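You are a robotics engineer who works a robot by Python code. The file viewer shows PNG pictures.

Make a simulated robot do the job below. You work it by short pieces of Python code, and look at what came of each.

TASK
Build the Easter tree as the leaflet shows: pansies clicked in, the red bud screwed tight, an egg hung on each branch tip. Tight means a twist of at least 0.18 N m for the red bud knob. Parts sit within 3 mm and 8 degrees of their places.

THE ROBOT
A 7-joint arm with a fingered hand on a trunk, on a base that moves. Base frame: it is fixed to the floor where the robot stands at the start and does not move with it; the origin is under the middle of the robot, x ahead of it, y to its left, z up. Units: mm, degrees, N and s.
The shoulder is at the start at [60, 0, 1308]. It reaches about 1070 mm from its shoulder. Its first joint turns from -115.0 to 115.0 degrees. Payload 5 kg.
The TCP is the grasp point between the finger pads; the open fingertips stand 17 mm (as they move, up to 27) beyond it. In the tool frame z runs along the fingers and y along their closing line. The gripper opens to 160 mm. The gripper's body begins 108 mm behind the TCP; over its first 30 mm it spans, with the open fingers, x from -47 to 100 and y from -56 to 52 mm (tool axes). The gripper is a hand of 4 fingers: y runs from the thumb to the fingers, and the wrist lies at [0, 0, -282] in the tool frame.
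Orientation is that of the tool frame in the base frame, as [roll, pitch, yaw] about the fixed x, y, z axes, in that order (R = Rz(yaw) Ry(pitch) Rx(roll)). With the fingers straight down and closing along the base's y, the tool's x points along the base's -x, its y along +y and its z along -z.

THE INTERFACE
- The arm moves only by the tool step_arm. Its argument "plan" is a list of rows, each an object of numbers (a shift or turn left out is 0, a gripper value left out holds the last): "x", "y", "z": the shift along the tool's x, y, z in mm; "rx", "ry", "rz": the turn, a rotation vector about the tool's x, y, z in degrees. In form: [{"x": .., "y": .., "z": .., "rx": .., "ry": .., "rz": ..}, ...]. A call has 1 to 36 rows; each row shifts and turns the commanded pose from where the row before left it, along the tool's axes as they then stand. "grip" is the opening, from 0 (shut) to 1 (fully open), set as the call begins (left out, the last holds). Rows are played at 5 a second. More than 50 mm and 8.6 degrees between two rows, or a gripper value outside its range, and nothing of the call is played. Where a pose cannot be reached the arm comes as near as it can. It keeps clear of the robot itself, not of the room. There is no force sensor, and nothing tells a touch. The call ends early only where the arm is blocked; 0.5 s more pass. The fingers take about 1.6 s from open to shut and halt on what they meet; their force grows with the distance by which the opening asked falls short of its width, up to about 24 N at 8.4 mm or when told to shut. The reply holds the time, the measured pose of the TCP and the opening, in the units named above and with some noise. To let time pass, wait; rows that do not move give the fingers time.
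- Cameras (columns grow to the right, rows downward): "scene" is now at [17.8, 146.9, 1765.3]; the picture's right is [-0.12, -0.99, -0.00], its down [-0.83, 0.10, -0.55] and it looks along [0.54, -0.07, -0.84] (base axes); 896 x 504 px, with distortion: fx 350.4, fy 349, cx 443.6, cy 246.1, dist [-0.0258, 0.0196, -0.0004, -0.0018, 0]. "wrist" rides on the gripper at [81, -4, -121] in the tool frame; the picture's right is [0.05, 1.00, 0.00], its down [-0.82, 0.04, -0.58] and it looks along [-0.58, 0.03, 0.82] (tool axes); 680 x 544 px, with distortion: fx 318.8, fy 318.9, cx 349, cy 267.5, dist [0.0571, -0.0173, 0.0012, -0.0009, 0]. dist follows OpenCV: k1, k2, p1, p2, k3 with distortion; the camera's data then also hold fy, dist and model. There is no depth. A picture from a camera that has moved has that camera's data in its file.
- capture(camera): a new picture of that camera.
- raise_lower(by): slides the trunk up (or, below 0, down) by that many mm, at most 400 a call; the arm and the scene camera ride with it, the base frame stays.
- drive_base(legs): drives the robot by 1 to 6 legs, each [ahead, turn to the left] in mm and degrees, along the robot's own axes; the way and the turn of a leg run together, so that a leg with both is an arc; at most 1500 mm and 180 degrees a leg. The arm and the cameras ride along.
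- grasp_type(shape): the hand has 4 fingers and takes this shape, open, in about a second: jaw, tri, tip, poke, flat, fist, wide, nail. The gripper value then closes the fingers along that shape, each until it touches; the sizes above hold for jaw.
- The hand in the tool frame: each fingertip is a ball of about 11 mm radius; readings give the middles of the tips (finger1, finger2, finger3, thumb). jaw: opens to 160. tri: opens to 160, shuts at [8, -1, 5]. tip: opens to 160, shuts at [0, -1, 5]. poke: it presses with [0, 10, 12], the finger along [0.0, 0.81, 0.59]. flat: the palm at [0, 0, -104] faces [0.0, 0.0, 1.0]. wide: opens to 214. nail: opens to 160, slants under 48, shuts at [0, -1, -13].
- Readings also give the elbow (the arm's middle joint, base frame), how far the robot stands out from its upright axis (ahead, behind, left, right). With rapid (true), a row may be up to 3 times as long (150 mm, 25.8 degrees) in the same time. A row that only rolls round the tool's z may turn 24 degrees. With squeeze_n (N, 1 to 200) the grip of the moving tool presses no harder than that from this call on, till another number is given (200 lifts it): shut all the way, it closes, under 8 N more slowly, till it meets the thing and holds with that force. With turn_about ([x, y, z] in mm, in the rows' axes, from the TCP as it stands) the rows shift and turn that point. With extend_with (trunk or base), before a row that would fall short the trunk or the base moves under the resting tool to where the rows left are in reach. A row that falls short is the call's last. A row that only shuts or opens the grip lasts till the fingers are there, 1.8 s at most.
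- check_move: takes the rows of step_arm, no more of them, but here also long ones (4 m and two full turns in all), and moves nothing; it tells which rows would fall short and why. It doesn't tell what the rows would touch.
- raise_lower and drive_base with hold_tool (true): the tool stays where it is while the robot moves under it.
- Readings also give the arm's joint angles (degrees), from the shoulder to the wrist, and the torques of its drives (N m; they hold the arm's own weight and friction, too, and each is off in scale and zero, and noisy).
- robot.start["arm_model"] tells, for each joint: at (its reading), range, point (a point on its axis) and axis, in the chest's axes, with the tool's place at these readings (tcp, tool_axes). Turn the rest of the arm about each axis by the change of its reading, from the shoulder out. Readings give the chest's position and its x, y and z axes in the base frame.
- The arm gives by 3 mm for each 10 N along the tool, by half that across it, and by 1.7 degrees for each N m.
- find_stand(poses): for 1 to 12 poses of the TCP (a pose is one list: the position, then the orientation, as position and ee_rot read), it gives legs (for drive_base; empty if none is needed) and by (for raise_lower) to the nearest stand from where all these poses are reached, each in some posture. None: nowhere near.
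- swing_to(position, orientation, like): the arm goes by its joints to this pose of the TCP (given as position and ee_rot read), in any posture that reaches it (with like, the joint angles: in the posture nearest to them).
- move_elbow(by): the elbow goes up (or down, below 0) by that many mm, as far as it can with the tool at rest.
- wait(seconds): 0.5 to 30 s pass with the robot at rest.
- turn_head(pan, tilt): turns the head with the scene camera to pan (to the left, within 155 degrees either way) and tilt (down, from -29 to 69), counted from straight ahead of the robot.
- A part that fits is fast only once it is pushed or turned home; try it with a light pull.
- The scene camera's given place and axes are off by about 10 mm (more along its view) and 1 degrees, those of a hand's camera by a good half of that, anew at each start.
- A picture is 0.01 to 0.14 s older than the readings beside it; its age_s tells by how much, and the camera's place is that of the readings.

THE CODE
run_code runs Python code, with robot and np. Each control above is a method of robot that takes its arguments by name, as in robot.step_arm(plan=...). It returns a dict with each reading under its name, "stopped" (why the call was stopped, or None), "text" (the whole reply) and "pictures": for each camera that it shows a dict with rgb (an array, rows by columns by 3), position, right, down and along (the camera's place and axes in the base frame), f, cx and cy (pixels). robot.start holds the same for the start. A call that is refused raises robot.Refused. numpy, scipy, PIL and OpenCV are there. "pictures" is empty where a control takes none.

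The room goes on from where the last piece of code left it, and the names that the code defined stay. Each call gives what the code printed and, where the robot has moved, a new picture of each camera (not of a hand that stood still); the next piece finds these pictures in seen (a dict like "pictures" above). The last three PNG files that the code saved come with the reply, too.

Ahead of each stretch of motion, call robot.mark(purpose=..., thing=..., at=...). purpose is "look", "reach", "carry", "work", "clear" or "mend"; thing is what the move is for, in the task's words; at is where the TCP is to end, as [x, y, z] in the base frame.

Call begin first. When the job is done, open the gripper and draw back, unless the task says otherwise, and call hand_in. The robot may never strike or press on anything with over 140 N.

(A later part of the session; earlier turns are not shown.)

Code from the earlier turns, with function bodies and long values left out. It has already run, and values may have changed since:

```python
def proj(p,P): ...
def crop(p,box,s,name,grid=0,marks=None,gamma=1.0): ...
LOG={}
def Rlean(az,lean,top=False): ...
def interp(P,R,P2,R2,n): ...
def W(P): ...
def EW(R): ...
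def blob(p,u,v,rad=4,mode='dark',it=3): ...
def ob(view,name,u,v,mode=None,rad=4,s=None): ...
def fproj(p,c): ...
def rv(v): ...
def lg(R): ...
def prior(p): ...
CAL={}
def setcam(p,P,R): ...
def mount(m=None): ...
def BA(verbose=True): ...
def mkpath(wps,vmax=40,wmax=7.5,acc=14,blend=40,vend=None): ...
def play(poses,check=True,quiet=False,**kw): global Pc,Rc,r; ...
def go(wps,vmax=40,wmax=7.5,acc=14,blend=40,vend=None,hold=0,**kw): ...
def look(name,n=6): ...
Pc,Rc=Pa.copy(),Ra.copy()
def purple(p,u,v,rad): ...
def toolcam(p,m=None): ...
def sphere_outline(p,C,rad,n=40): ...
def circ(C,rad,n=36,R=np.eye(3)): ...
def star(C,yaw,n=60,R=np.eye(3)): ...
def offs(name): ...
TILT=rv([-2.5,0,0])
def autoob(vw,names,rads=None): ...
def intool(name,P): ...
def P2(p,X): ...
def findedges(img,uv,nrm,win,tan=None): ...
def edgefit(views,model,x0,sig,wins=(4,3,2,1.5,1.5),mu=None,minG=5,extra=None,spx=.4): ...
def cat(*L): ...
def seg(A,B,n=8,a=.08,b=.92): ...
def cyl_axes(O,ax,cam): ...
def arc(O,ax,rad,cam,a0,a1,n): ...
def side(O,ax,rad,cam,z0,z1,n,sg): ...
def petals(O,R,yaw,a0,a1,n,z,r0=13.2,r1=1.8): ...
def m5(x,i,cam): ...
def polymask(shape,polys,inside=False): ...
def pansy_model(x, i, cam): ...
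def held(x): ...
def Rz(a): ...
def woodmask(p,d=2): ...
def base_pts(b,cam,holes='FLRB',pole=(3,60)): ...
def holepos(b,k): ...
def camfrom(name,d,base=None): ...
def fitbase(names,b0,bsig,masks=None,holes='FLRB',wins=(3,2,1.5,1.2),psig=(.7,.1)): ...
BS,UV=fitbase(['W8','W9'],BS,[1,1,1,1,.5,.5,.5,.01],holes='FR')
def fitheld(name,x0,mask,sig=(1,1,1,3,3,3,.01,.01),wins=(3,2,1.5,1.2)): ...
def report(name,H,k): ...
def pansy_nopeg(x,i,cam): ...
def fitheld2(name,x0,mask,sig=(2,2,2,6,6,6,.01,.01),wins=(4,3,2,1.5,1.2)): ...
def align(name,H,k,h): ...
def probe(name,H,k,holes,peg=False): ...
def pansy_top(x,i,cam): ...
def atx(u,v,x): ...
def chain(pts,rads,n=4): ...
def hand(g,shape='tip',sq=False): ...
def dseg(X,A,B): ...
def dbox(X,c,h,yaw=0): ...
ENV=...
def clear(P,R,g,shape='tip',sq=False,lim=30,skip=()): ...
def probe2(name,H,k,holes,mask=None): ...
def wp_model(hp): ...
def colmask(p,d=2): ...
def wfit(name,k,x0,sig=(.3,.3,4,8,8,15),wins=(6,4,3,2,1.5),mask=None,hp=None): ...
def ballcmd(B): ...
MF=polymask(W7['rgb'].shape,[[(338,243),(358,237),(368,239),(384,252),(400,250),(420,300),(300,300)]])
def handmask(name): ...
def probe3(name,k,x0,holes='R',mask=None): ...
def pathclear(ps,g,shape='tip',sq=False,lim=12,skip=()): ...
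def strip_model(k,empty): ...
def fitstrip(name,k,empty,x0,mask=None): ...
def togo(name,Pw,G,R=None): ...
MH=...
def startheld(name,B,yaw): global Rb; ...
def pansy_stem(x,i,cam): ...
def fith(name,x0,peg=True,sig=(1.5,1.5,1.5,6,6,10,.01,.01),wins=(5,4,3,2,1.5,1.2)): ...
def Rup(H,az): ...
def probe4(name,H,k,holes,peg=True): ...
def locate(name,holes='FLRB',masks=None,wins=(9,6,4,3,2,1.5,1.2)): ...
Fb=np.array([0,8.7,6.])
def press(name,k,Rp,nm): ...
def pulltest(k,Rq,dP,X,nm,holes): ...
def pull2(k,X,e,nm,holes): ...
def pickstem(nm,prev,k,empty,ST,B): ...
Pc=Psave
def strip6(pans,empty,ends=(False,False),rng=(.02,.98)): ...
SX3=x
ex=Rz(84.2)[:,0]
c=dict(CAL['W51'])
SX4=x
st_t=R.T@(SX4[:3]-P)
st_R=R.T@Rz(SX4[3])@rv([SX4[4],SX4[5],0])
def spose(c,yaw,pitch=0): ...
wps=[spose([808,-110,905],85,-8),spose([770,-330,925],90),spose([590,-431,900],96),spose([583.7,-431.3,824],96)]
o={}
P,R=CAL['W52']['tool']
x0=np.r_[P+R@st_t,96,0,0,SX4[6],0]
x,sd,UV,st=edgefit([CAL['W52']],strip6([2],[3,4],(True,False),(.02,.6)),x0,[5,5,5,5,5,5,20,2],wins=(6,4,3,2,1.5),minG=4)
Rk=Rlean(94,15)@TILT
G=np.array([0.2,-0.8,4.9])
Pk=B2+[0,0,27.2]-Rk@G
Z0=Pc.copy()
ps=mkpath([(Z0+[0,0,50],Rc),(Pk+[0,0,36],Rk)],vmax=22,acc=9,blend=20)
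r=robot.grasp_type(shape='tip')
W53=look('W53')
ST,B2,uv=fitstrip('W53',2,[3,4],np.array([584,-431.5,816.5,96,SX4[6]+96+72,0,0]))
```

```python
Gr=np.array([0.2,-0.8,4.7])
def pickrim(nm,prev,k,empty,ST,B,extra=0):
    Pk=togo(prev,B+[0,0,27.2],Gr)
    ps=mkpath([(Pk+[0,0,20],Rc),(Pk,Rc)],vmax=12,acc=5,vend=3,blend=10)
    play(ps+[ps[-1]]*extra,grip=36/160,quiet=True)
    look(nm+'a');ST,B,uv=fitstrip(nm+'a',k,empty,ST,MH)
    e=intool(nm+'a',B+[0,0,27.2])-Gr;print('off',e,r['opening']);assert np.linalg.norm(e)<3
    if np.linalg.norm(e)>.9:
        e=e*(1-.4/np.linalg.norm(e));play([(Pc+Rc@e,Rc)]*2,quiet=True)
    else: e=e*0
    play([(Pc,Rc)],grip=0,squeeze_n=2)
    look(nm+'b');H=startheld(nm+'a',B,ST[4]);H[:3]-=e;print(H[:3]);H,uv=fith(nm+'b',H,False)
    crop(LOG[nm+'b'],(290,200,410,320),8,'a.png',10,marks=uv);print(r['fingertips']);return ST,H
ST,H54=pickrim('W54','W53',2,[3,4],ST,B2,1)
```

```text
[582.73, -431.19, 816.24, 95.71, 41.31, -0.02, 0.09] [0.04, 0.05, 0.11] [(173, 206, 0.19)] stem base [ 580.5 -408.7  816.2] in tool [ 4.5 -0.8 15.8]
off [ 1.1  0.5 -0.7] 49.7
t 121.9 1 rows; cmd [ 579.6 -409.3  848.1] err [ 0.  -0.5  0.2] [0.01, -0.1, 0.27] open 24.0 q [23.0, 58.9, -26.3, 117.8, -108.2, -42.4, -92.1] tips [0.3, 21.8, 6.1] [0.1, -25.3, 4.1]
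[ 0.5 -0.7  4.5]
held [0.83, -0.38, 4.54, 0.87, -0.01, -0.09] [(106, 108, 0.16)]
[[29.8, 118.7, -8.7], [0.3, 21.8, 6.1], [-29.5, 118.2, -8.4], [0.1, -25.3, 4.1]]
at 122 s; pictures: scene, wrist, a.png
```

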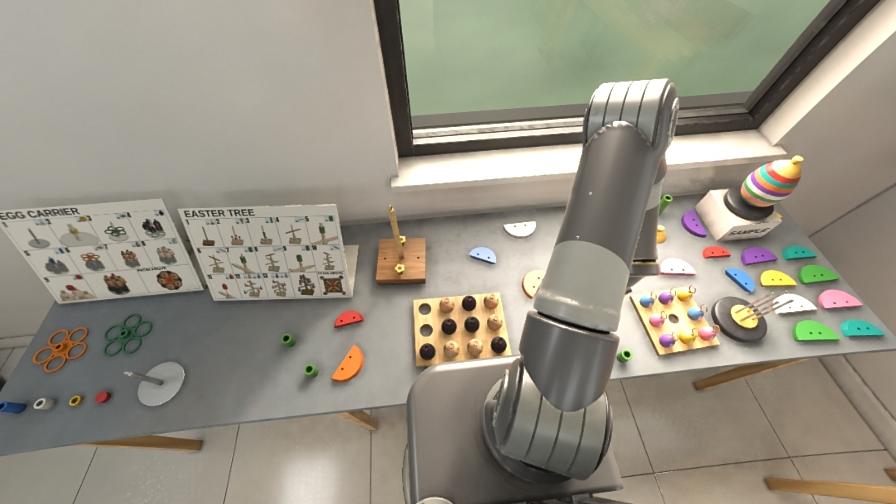

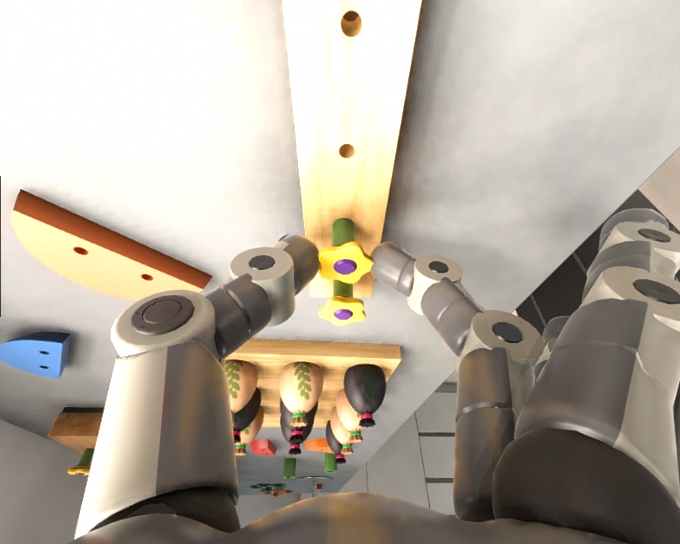

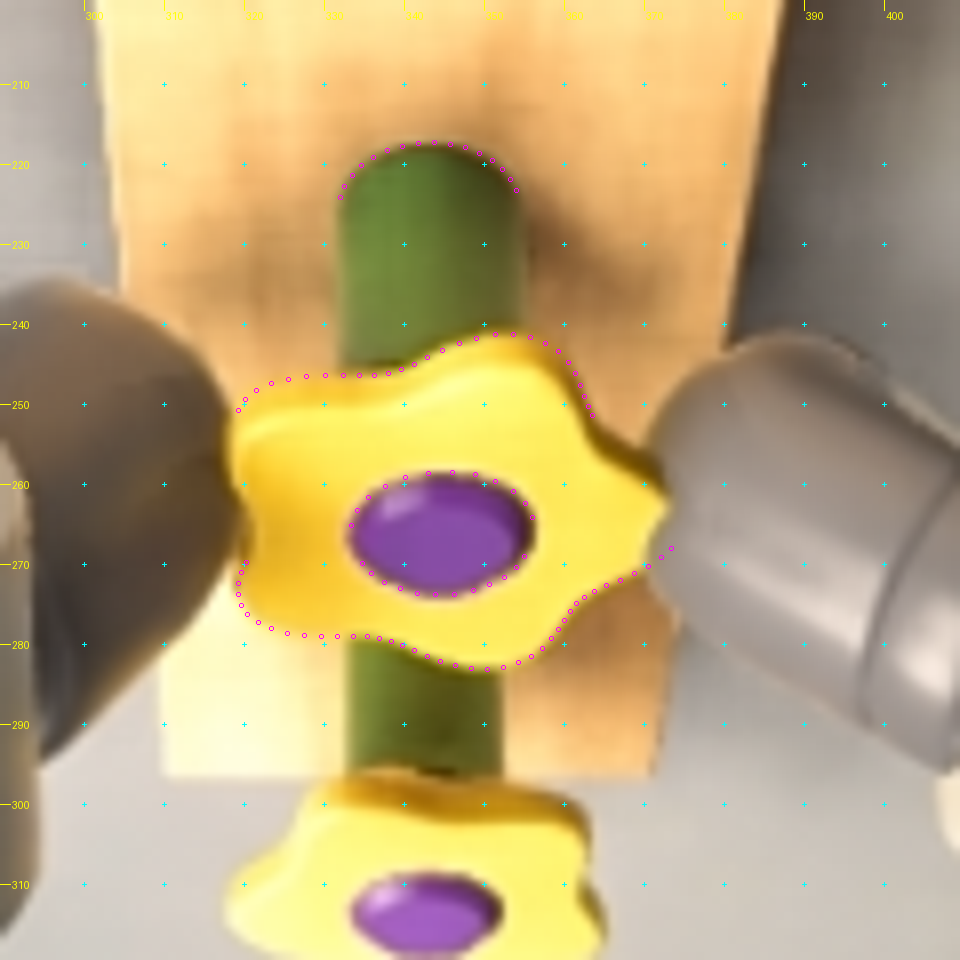

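```python
robot.mark(purpose='carry',thing='pansy',at=W(holepos(BS,'R')+[0,0,36]))
go([(Pc+[0,0,22],Rc)],vmax=8,acc=4)
W55=look('W55');H55,uv=fith('W55',H54)
crop(W55,(280,60,420,320),4.5,'a.png',20,marks=np.vstack([uv,proj(W55,[ST[:3]+Rz(ST[3])@[67.4-(j-1)*44.93,0,0] for j in(2,3)])]))
```

```text
t 123.5 6 rows; cmd [ 579.6 -409.3  870.1] err [-0.1 -2.8  0.2] [0.01, -0.1, 0.17] open 24.0 q [21.8, 56.1, -28.0, 119.2, -109.9, -44.1, -90.0] tips [0.3, 21.8, 6.1] [0.1, -25.3, 4.1]
held [0.81, -0.41, 4.52, 1.01, -0.3, 0.21] [(118, 125, 0.27)]
at 123 s; pictures: scene, wrist, a.png
```

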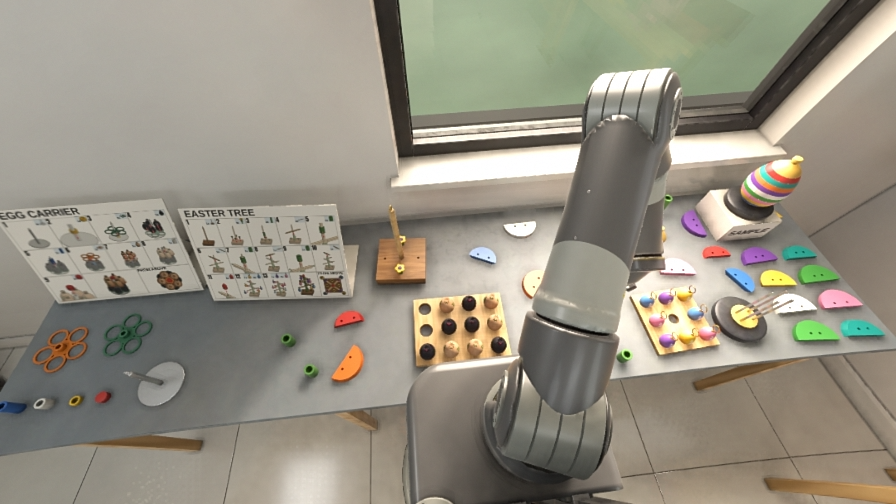

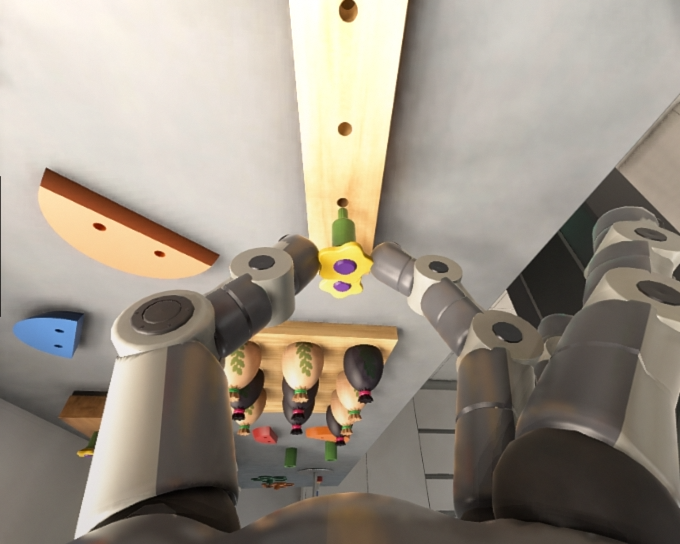

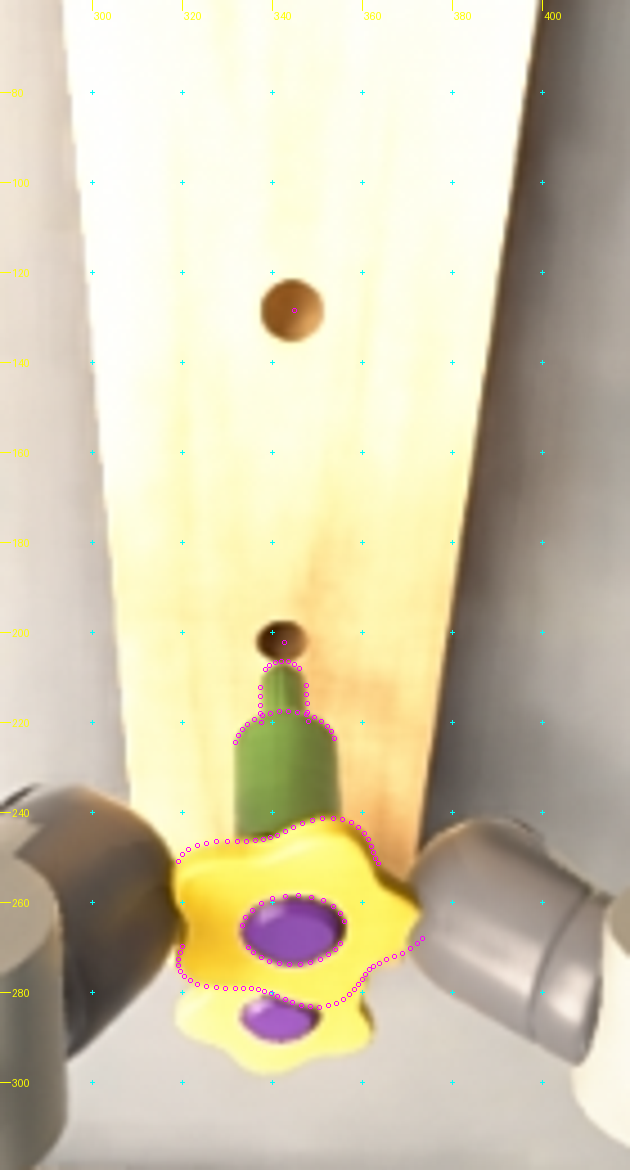

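```python
t,Rh=held(H55)
Rr=Rup(H55,84);Ph=holepos(BS,'R')+[0,0,12]-Rr@t
ps=mkpath([(Pc+[0,0,30],Rc,15),(Pc+[70,30,85],Rup(H55,90)),(Ph+[-8,-90,65],Rr,35),(Ph+[0,0,18],Rr,12),(Ph,Rr)],blend=50,vend=6,acc=12)
print(len(ps),pathclear(ps,25),min(ENV['figs']((P+R@t)[None])[0] for P,R in ps))
play(ps)
H56,uv,e=probe4('W56',H55,'R','R')
crop(LOG['W56'],(290,160,410,320),6,'a.png',20,marks=uv)
```

```text
20 {'f1-figs': 10.5} 34.163919783974144
t 127.8 20 rows; cmd [831.3  -1.  892.5] err [ 1.1  0.4 -1.2] [0.08, 0.02, 0.21] open 23.9 q [-25.4, 56.8, -20.3, 99.9, -110.3, -44.8, -19.4] tips [0.3, 21.8, 6.1] [0.1, -25.3, 4.1]
[835.41, 51.02, 834.76, -4.31, 74.38, 51.81, 3.39, 6.0] [(94, 136, 0.16)] [[0.34, 1.57, -0.49, -0.17, 0.07, 0.04]]
held [0.44, -0.45, 5.25, 1.25, -0.27, -0.7] [(119, 125, 0.22)]
tip-hole [1.21, 1.8, 10.58] lean deg [-0.4, 0.1]
   give [0.87, 1.31, -0.81]
at 128 s; pictures: scene, wrist, a.png
```

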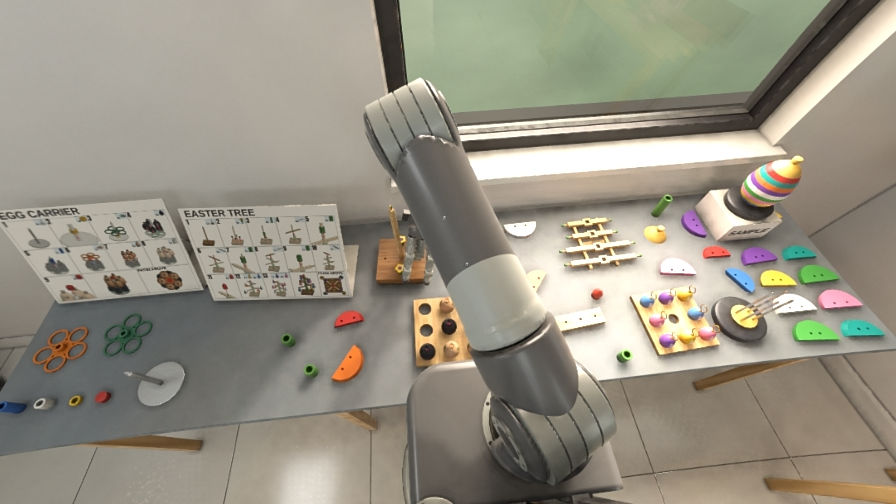

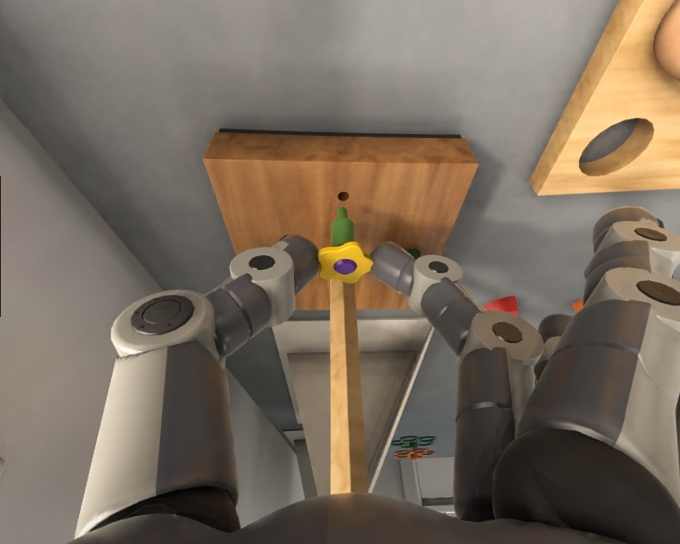

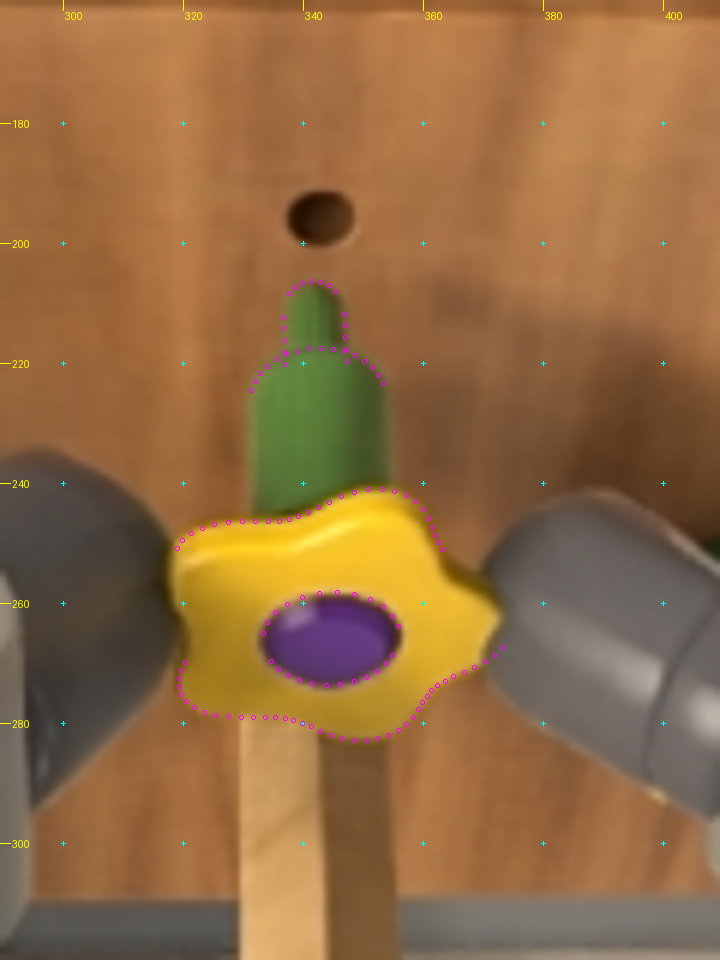

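```python
def fixdepth(H,z):
    t,M=mount();H=H.copy();H[:3]=t+(H[:3]-t)*(z-t[2])/(H[2]-t[2]);return H
Hm=fixdepth(H56,4.75);e,_=report('W56',Hm,'R')
def damp(v,d=.55): return np.sign(v)*np.maximum(np.abs(v)-d,np.abs(v)*.4)
def mouth(e,h=1.3):
    P1=Pc-np.r_[damp(e[:2]),e[2]-h];n=max(2,int(np.ceil((e[2]-h)/4)))
    play([(np.r_[P1[:2],Pc[2]+(P1[2]-Pc[2])*s],Rc) for s in np.linspace(0,1,n+1)[1:]]+[(P1,Rc)],quiet=True)
def check(name,H,k,holes):
    look(name);locate(name,holes);e,_=report(name,H,k);tc=toolcam(LOG[name]);print('  give',np.round(offs(name)[0],2).tolist())
    crop(LOG[name],(310,190,380,260),12,'a.png',10,marks=np.vstack([P2(tc,pansy_stem(H,0,tc)[0]),proj(CAL[name],circ(holepos(BS,k),3.4,12))]),gamma=.7);return e
mouth(e);e=check('W57',Hm,'R','')
```

```text
tip-hole [1.21, 1.35, 10.97] lean deg [-0.4, 0.1]
[835.41, 51.02, 834.76, -4.31, 74.38, 51.82, 3.39, 6.0] [(79, 120, 0.15)] [[0.83, 0.99, 0.58, -0.15, 0.05, 0.09]]
tip-hole [1.32, -0.34, 2.02] lean deg [-0.4, 0.1]
  give [1.65, 0.47, -0.09]
at 129 s; pictures: scene, wrist, a.png
```

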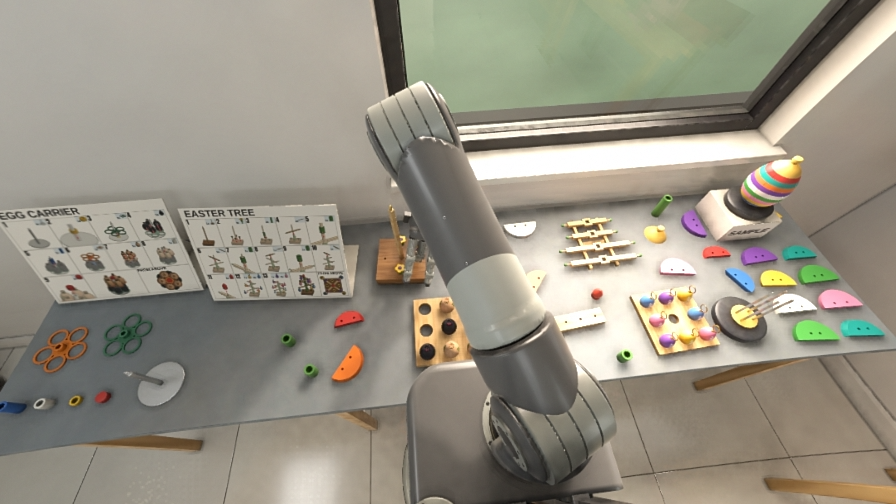

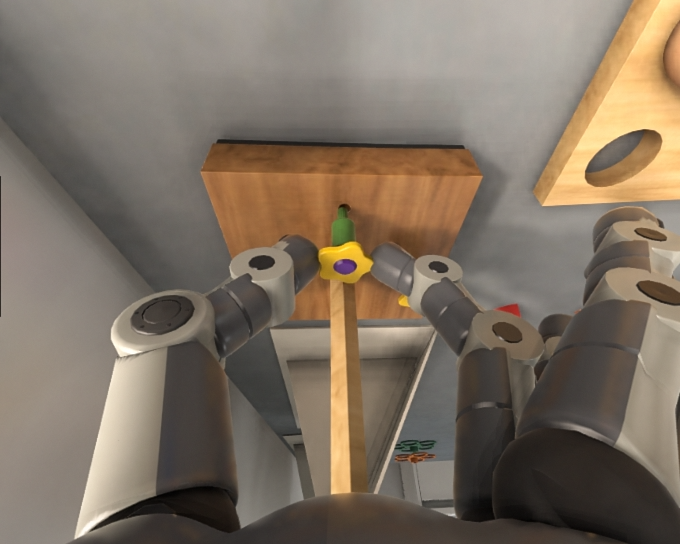

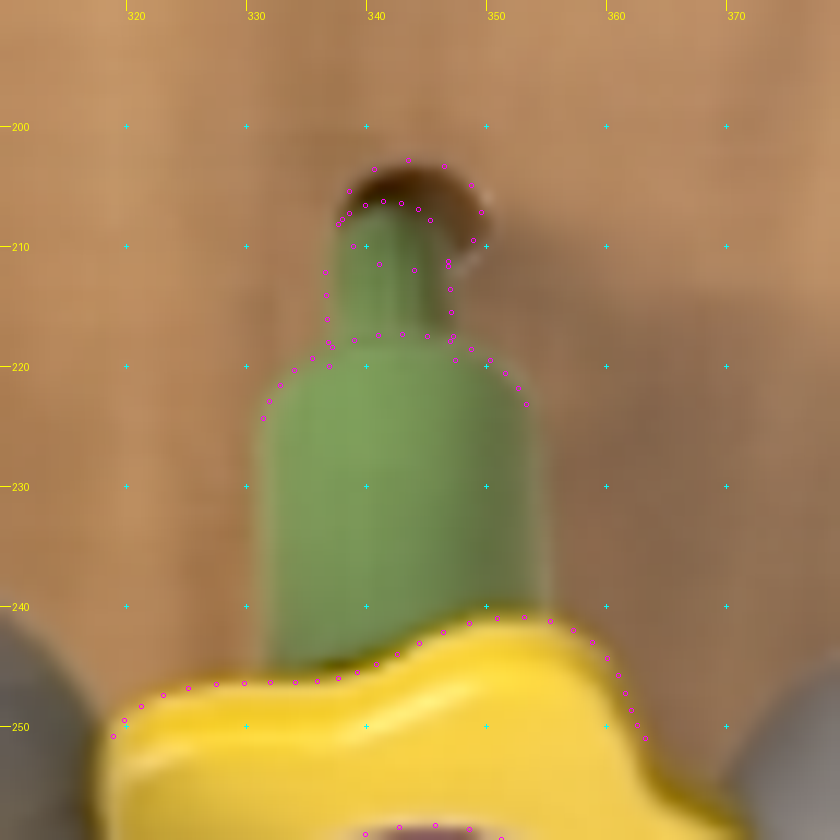

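```python
P1=Pc+[-1.1,0.1,0]
play([(P1,Rc),(P1-[0,0,1.2],Rc),(P1-[0,0,1.2],Rc)],quiet=True)
e=check('W58',Hm,'R','')
```

```text
[835.41, 51.02, 834.76, -4.31, 74.38, 51.82, 3.39, 6.0] [(77, 120, 0.18)] [[0.82, 0.5, 0.27, -0.19, 0.11, 0.08]]
tip-hole [-0.3, -0.06, 1.54] lean deg [-0.4, 0.1]
  give [1.14, 0.62, 0.64]
at 130 s; pictures: scene, wrist, a.png
```

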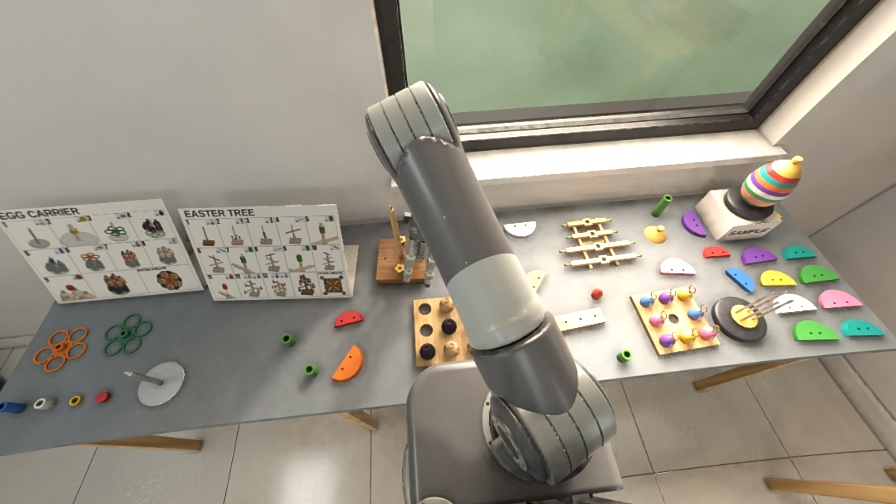

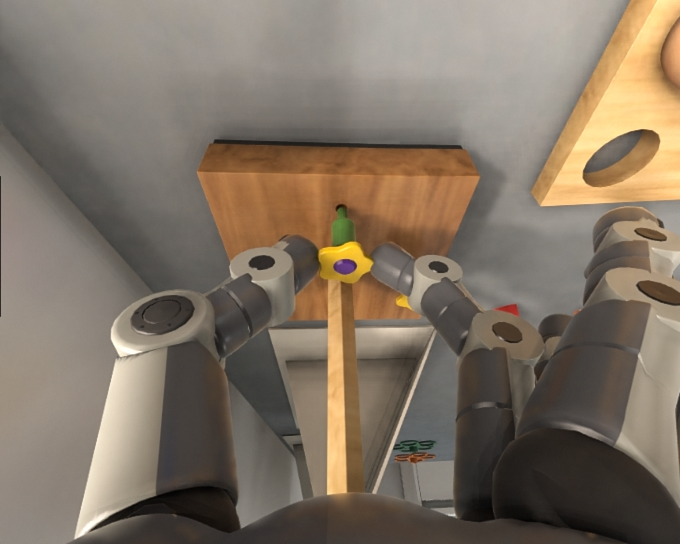

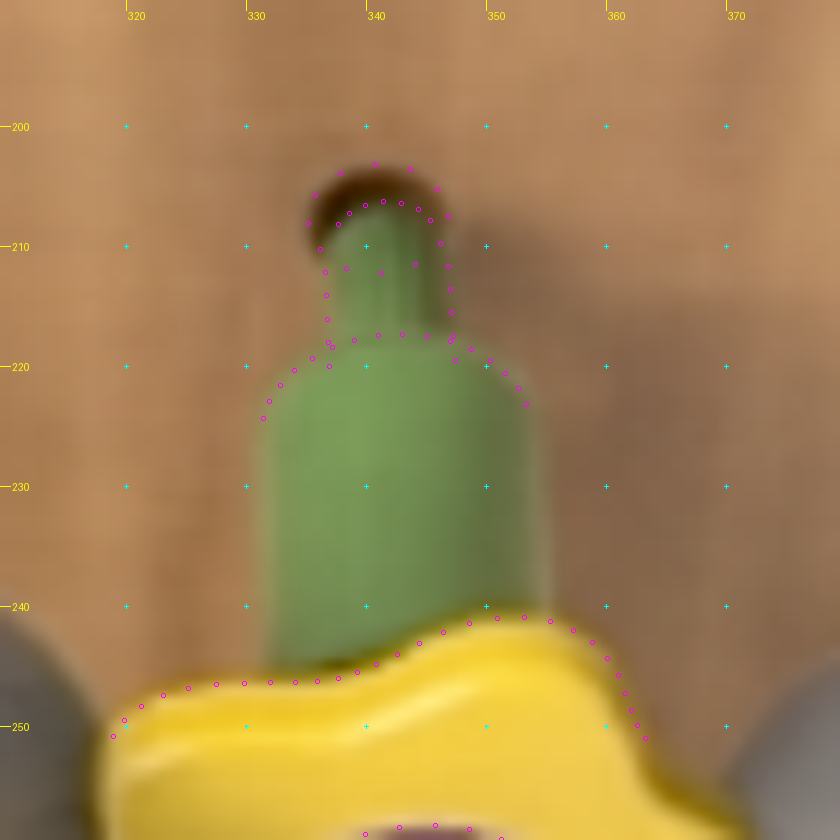

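```python
import inspect, time
names=[k for k,v in globals().items() if inspect.isfunction(v)]
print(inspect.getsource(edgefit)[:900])
robot.mark(purpose='carry',thing='pansy',at=W(Pc-[0,0,12]))
Z=Pc.copy()
play([(Z-[0,0,d],Rc) for d in (2,4,4.5)],quiet=True)
look('W59');locate('W59','RL');Hn,uv,e=probe4('W59',Hm,'R','RL',peg=False)
crop(LOG['W59'],(290,170,410,300),8,'a.png',10,marks=uv,gamma=.7)
```

```text
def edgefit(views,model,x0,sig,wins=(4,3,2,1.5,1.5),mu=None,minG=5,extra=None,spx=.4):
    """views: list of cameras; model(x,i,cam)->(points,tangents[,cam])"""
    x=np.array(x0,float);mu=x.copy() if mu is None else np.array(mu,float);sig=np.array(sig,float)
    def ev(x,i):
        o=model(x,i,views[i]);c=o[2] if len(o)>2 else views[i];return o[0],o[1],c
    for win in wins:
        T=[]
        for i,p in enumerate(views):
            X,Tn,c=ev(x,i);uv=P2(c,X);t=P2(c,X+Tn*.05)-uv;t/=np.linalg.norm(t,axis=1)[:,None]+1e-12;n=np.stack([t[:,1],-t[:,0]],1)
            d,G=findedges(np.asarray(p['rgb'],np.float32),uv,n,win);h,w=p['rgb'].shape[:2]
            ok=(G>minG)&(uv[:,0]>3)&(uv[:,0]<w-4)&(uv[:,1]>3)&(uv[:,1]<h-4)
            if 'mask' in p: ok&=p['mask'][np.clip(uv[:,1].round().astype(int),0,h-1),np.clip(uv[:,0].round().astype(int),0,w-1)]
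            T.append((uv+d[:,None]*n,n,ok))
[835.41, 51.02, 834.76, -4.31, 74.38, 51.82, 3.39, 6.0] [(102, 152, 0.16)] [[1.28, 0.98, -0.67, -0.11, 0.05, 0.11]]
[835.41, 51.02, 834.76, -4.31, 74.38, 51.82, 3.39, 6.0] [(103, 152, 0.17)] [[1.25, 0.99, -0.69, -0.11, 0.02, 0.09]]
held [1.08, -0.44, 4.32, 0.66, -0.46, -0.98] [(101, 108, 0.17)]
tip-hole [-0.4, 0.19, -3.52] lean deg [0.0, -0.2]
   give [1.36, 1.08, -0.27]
at 130 s; pictures: scene, wrist, a.png
```

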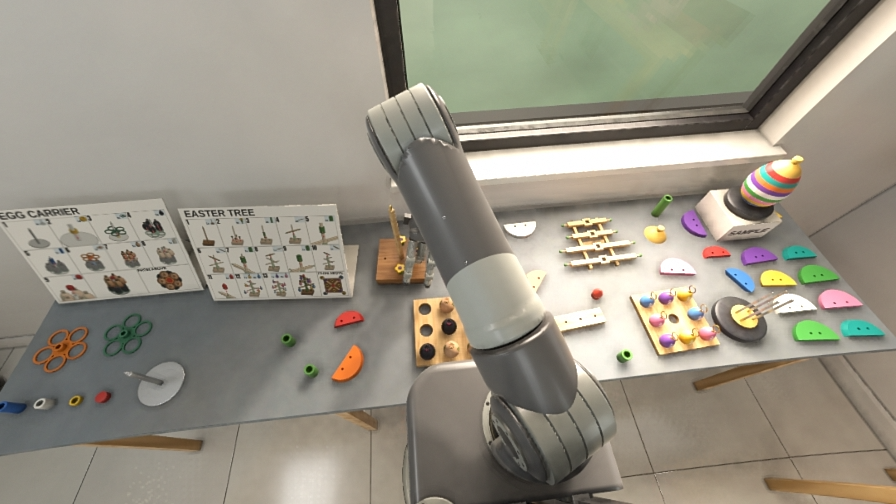

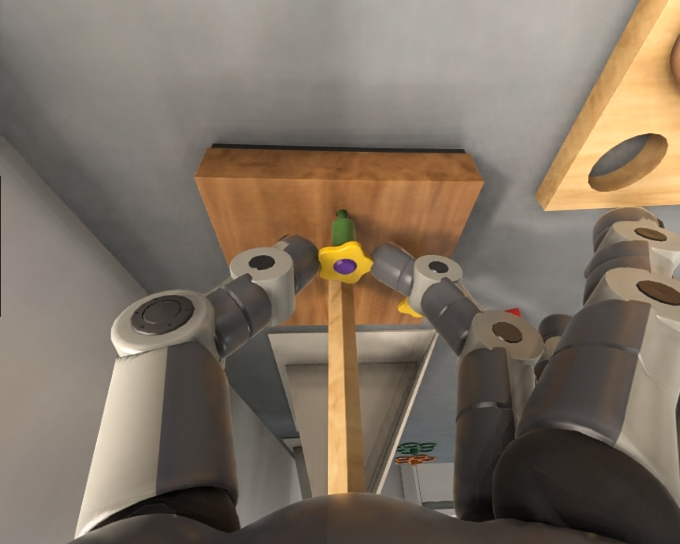

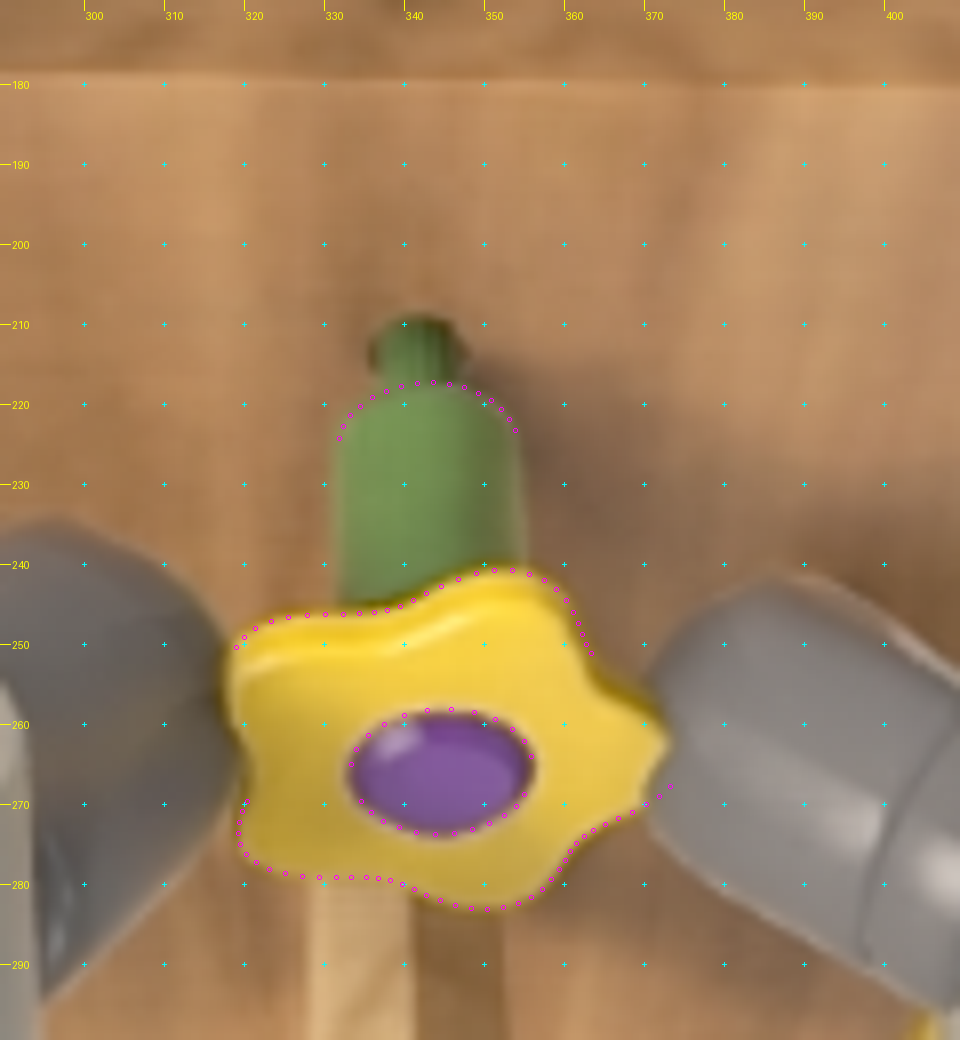

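```python
Z=Pc.copy()
play([(Z-[0,0,d],Rc) for d in (2.5,5,7)],quiet=True)
Hn,uv,e=probe4('W60',Hm,'R','RL',peg=False)
assert abs(e[2]+10.5)<1.5 and np.abs(Hn[3:5]).max()<4
play([(Pc,Rc)],grip=33/160,quiet=True);print(r['opening'])
look('W61');locate('W61','RL')
yaw=np.degrees(np.arctan2(*((CAL['W60']['tool'][1]@held(Hn)[1])[[1,0],0])))
X,uv,top,ax=wfit('W61','R',[0,0,-12.5,0,0,yaw])
crop(LOG['W61'],(290,170,410,300),8,'a.png',10,marks=uv,gamma=.7)
print(Fb,Pc,lg(Rlean(84,15).T@Rc))
```

```text
[835.41, 51.02, 834.76, -4.31, 74.38, 51.82, 3.39, 6.0] [(99, 152, 0.14)] [[0.27, 0.8, -0.8, -0.17, 0.08, 0.09]]
held [0.61, -0.44, 4.95, 1.19, -1.34, -1.05] [(102, 108, 0.19)]
tip-hole [-0.34, 1.41, -11.04] lean deg [-0.6, -0.9]
   give [0.98, 1.14, -0.3]
31.9
[835.41, 51.02, 834.76, -4.31, 74.38, 51.82, 3.39, 6.0] [(96, 152, 0.15)] [[0.21, 0.75, -0.66, -0.19, 0.1, 0.09]]
pansy tip [-0.33, 0.24, -12.54] tilt [-0.5, -0.2, 31.6] [(130, 130, 0.18)]
[0.  8.7 6. ] [829.6  -1.7 870.2] [-3.4  0.3  0. ]
at 133 s; pictures: scene, wrist, a.png
```

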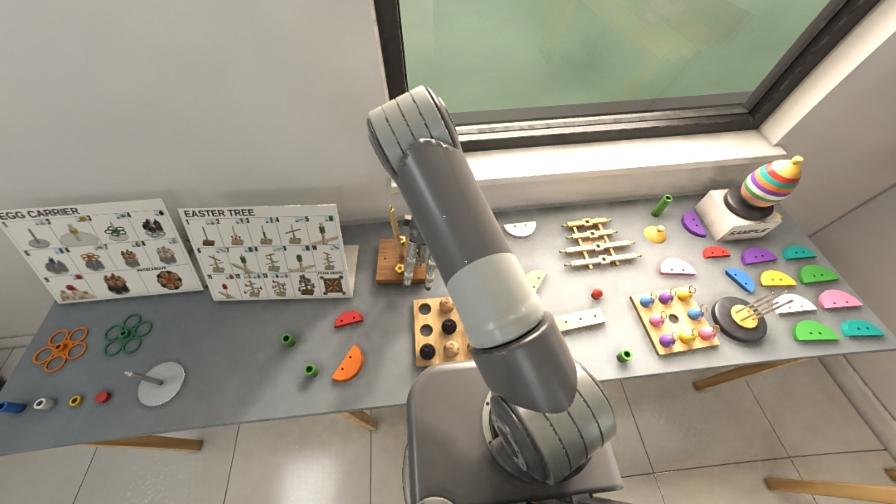

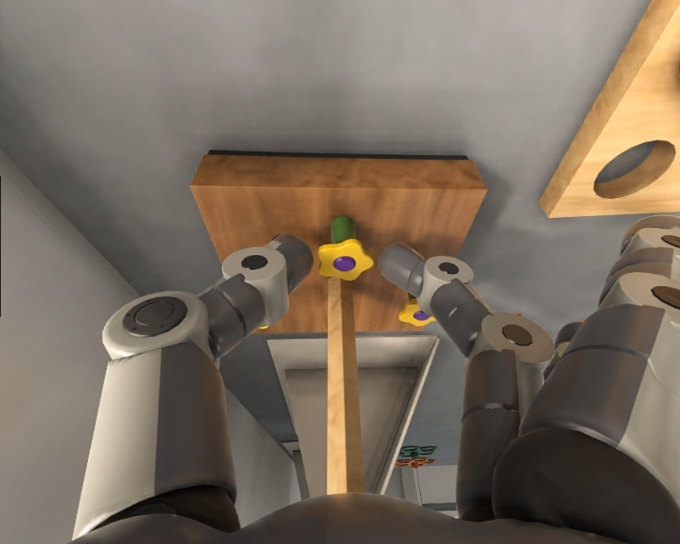

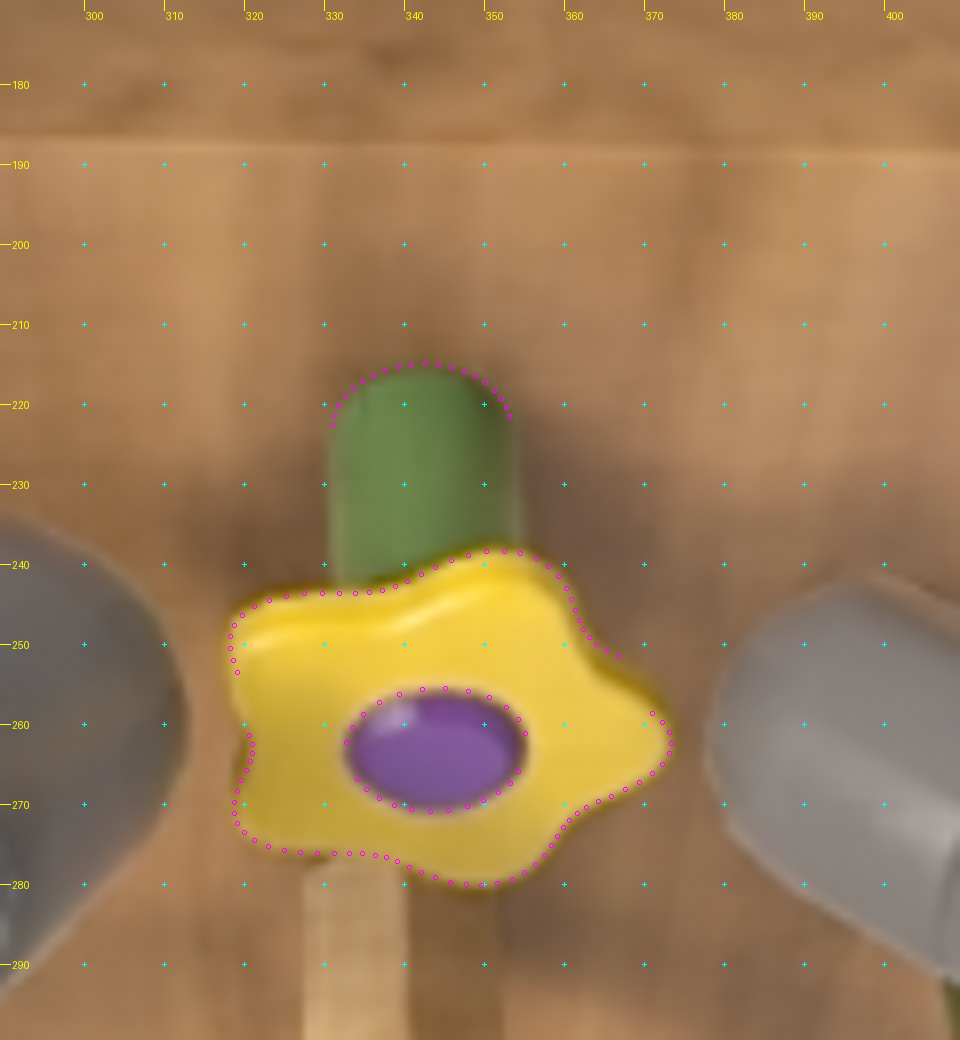

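```python
Rp=Rlean(84,15)@rv([4,0,0])
robot.mark(purpose='work',thing='pansy',at=W(Pc+[0,0,24]))
Z=Pc.copy();play([(Z+[0,0,d],Rc) for d in (6,16,24)],quiet=True)
Pp=press('W61','R',Rp,'W62')
X2,uv,_,_=probe3('W62','R',X,'RL',MF)
crop(LOG['W62'],(290,170,410,300),8,'a.png',10,marks=uv,gamma=.7)
```

```text
{'f1-figs': 7.9}
t 136.0 9 rows; cmd [838.5  -4.3 877.9] err [-1.5  0.5  5.3] [-0.0, -0.0, 0.1] open 0.0 q [-23.5, 55.3, -16.6, 105.1, -102.8, -32.6, -34.1] tips [0.3, 7.1, 5.3] [0.0, -10.1, 4.3]
[835.41, 51.02, 834.76, -4.31, 74.38, 51.82, 3.39, 6.0] [(86, 152, 0.17)] [[-0.03, 1.75, 1.07, -0.1, 0.06, -0.01]]
ball: depth by contact 13.03 lat [-1.9  0.7] give [-0.89, 1.79, 4.94] [1.79, -20.52, -3.77, -2.84, 0.32, 0.8]
pansy tip [0.01, -0.0, -15.18] tilt [-4.6, 0.4, 34.5] [(55, 130, 0.43)]
at 136 s; pictures: scene, wrist, a.png
```

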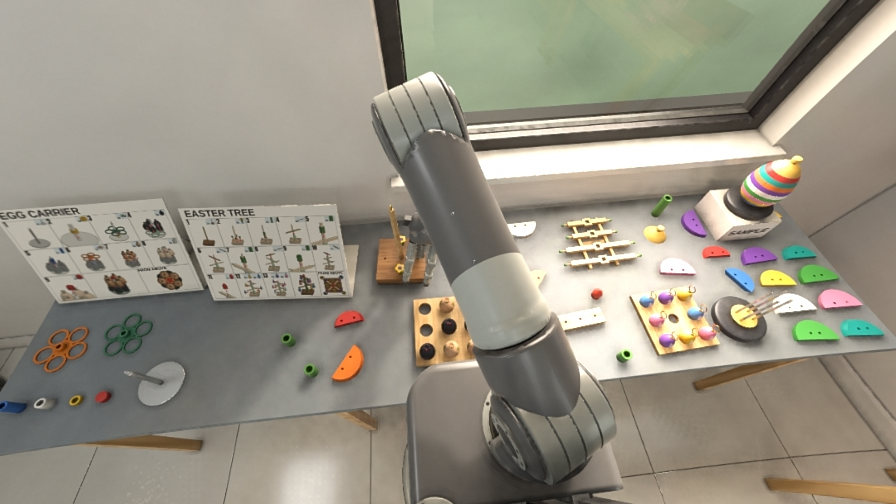

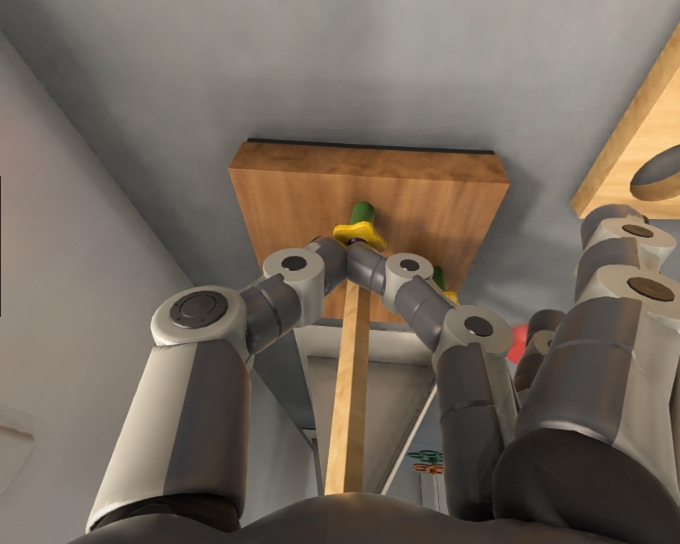

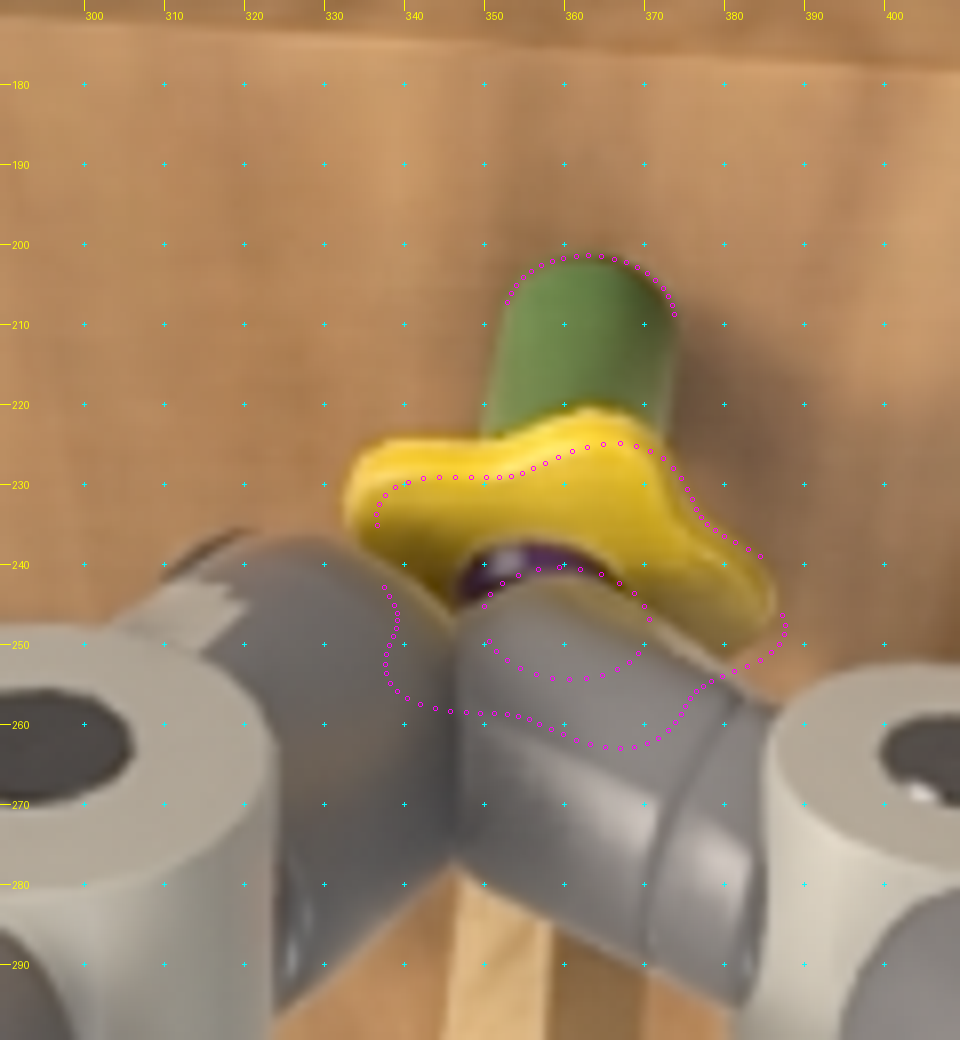

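```python
for d0 in (-12.5,-14):
    X2,uv,top,ax=wfit('W62','R',[0,0,d0,0,0,X[5]],sig=(.3,.3,3,6,6,15),wins=(7,5,3,2,1.5),mask=MF)
crop(LOG['W62'],(290,170,410,300),8,'a.png',10,marks=uv,gamma=.7)
crop(np.asarray(LOG['W62']['rgb'])*MF[...,None],(290,170,410,300),5,'b.png',10)
print(top-holepos(BS,'R'))
```

```text
pansy tip [-0.83, -0.05, -12.86] tilt [1.1, 3.1, 32.7] [(64, 130, 0.22)]
pansy tip [-0.83, -0.04, -12.89] tilt [1.1, 3.1, 32.7] [(64, 130, 0.23)]
[ 1.5 -0.9 30.8]
at 136 s; pictures: a.png, b.png
```

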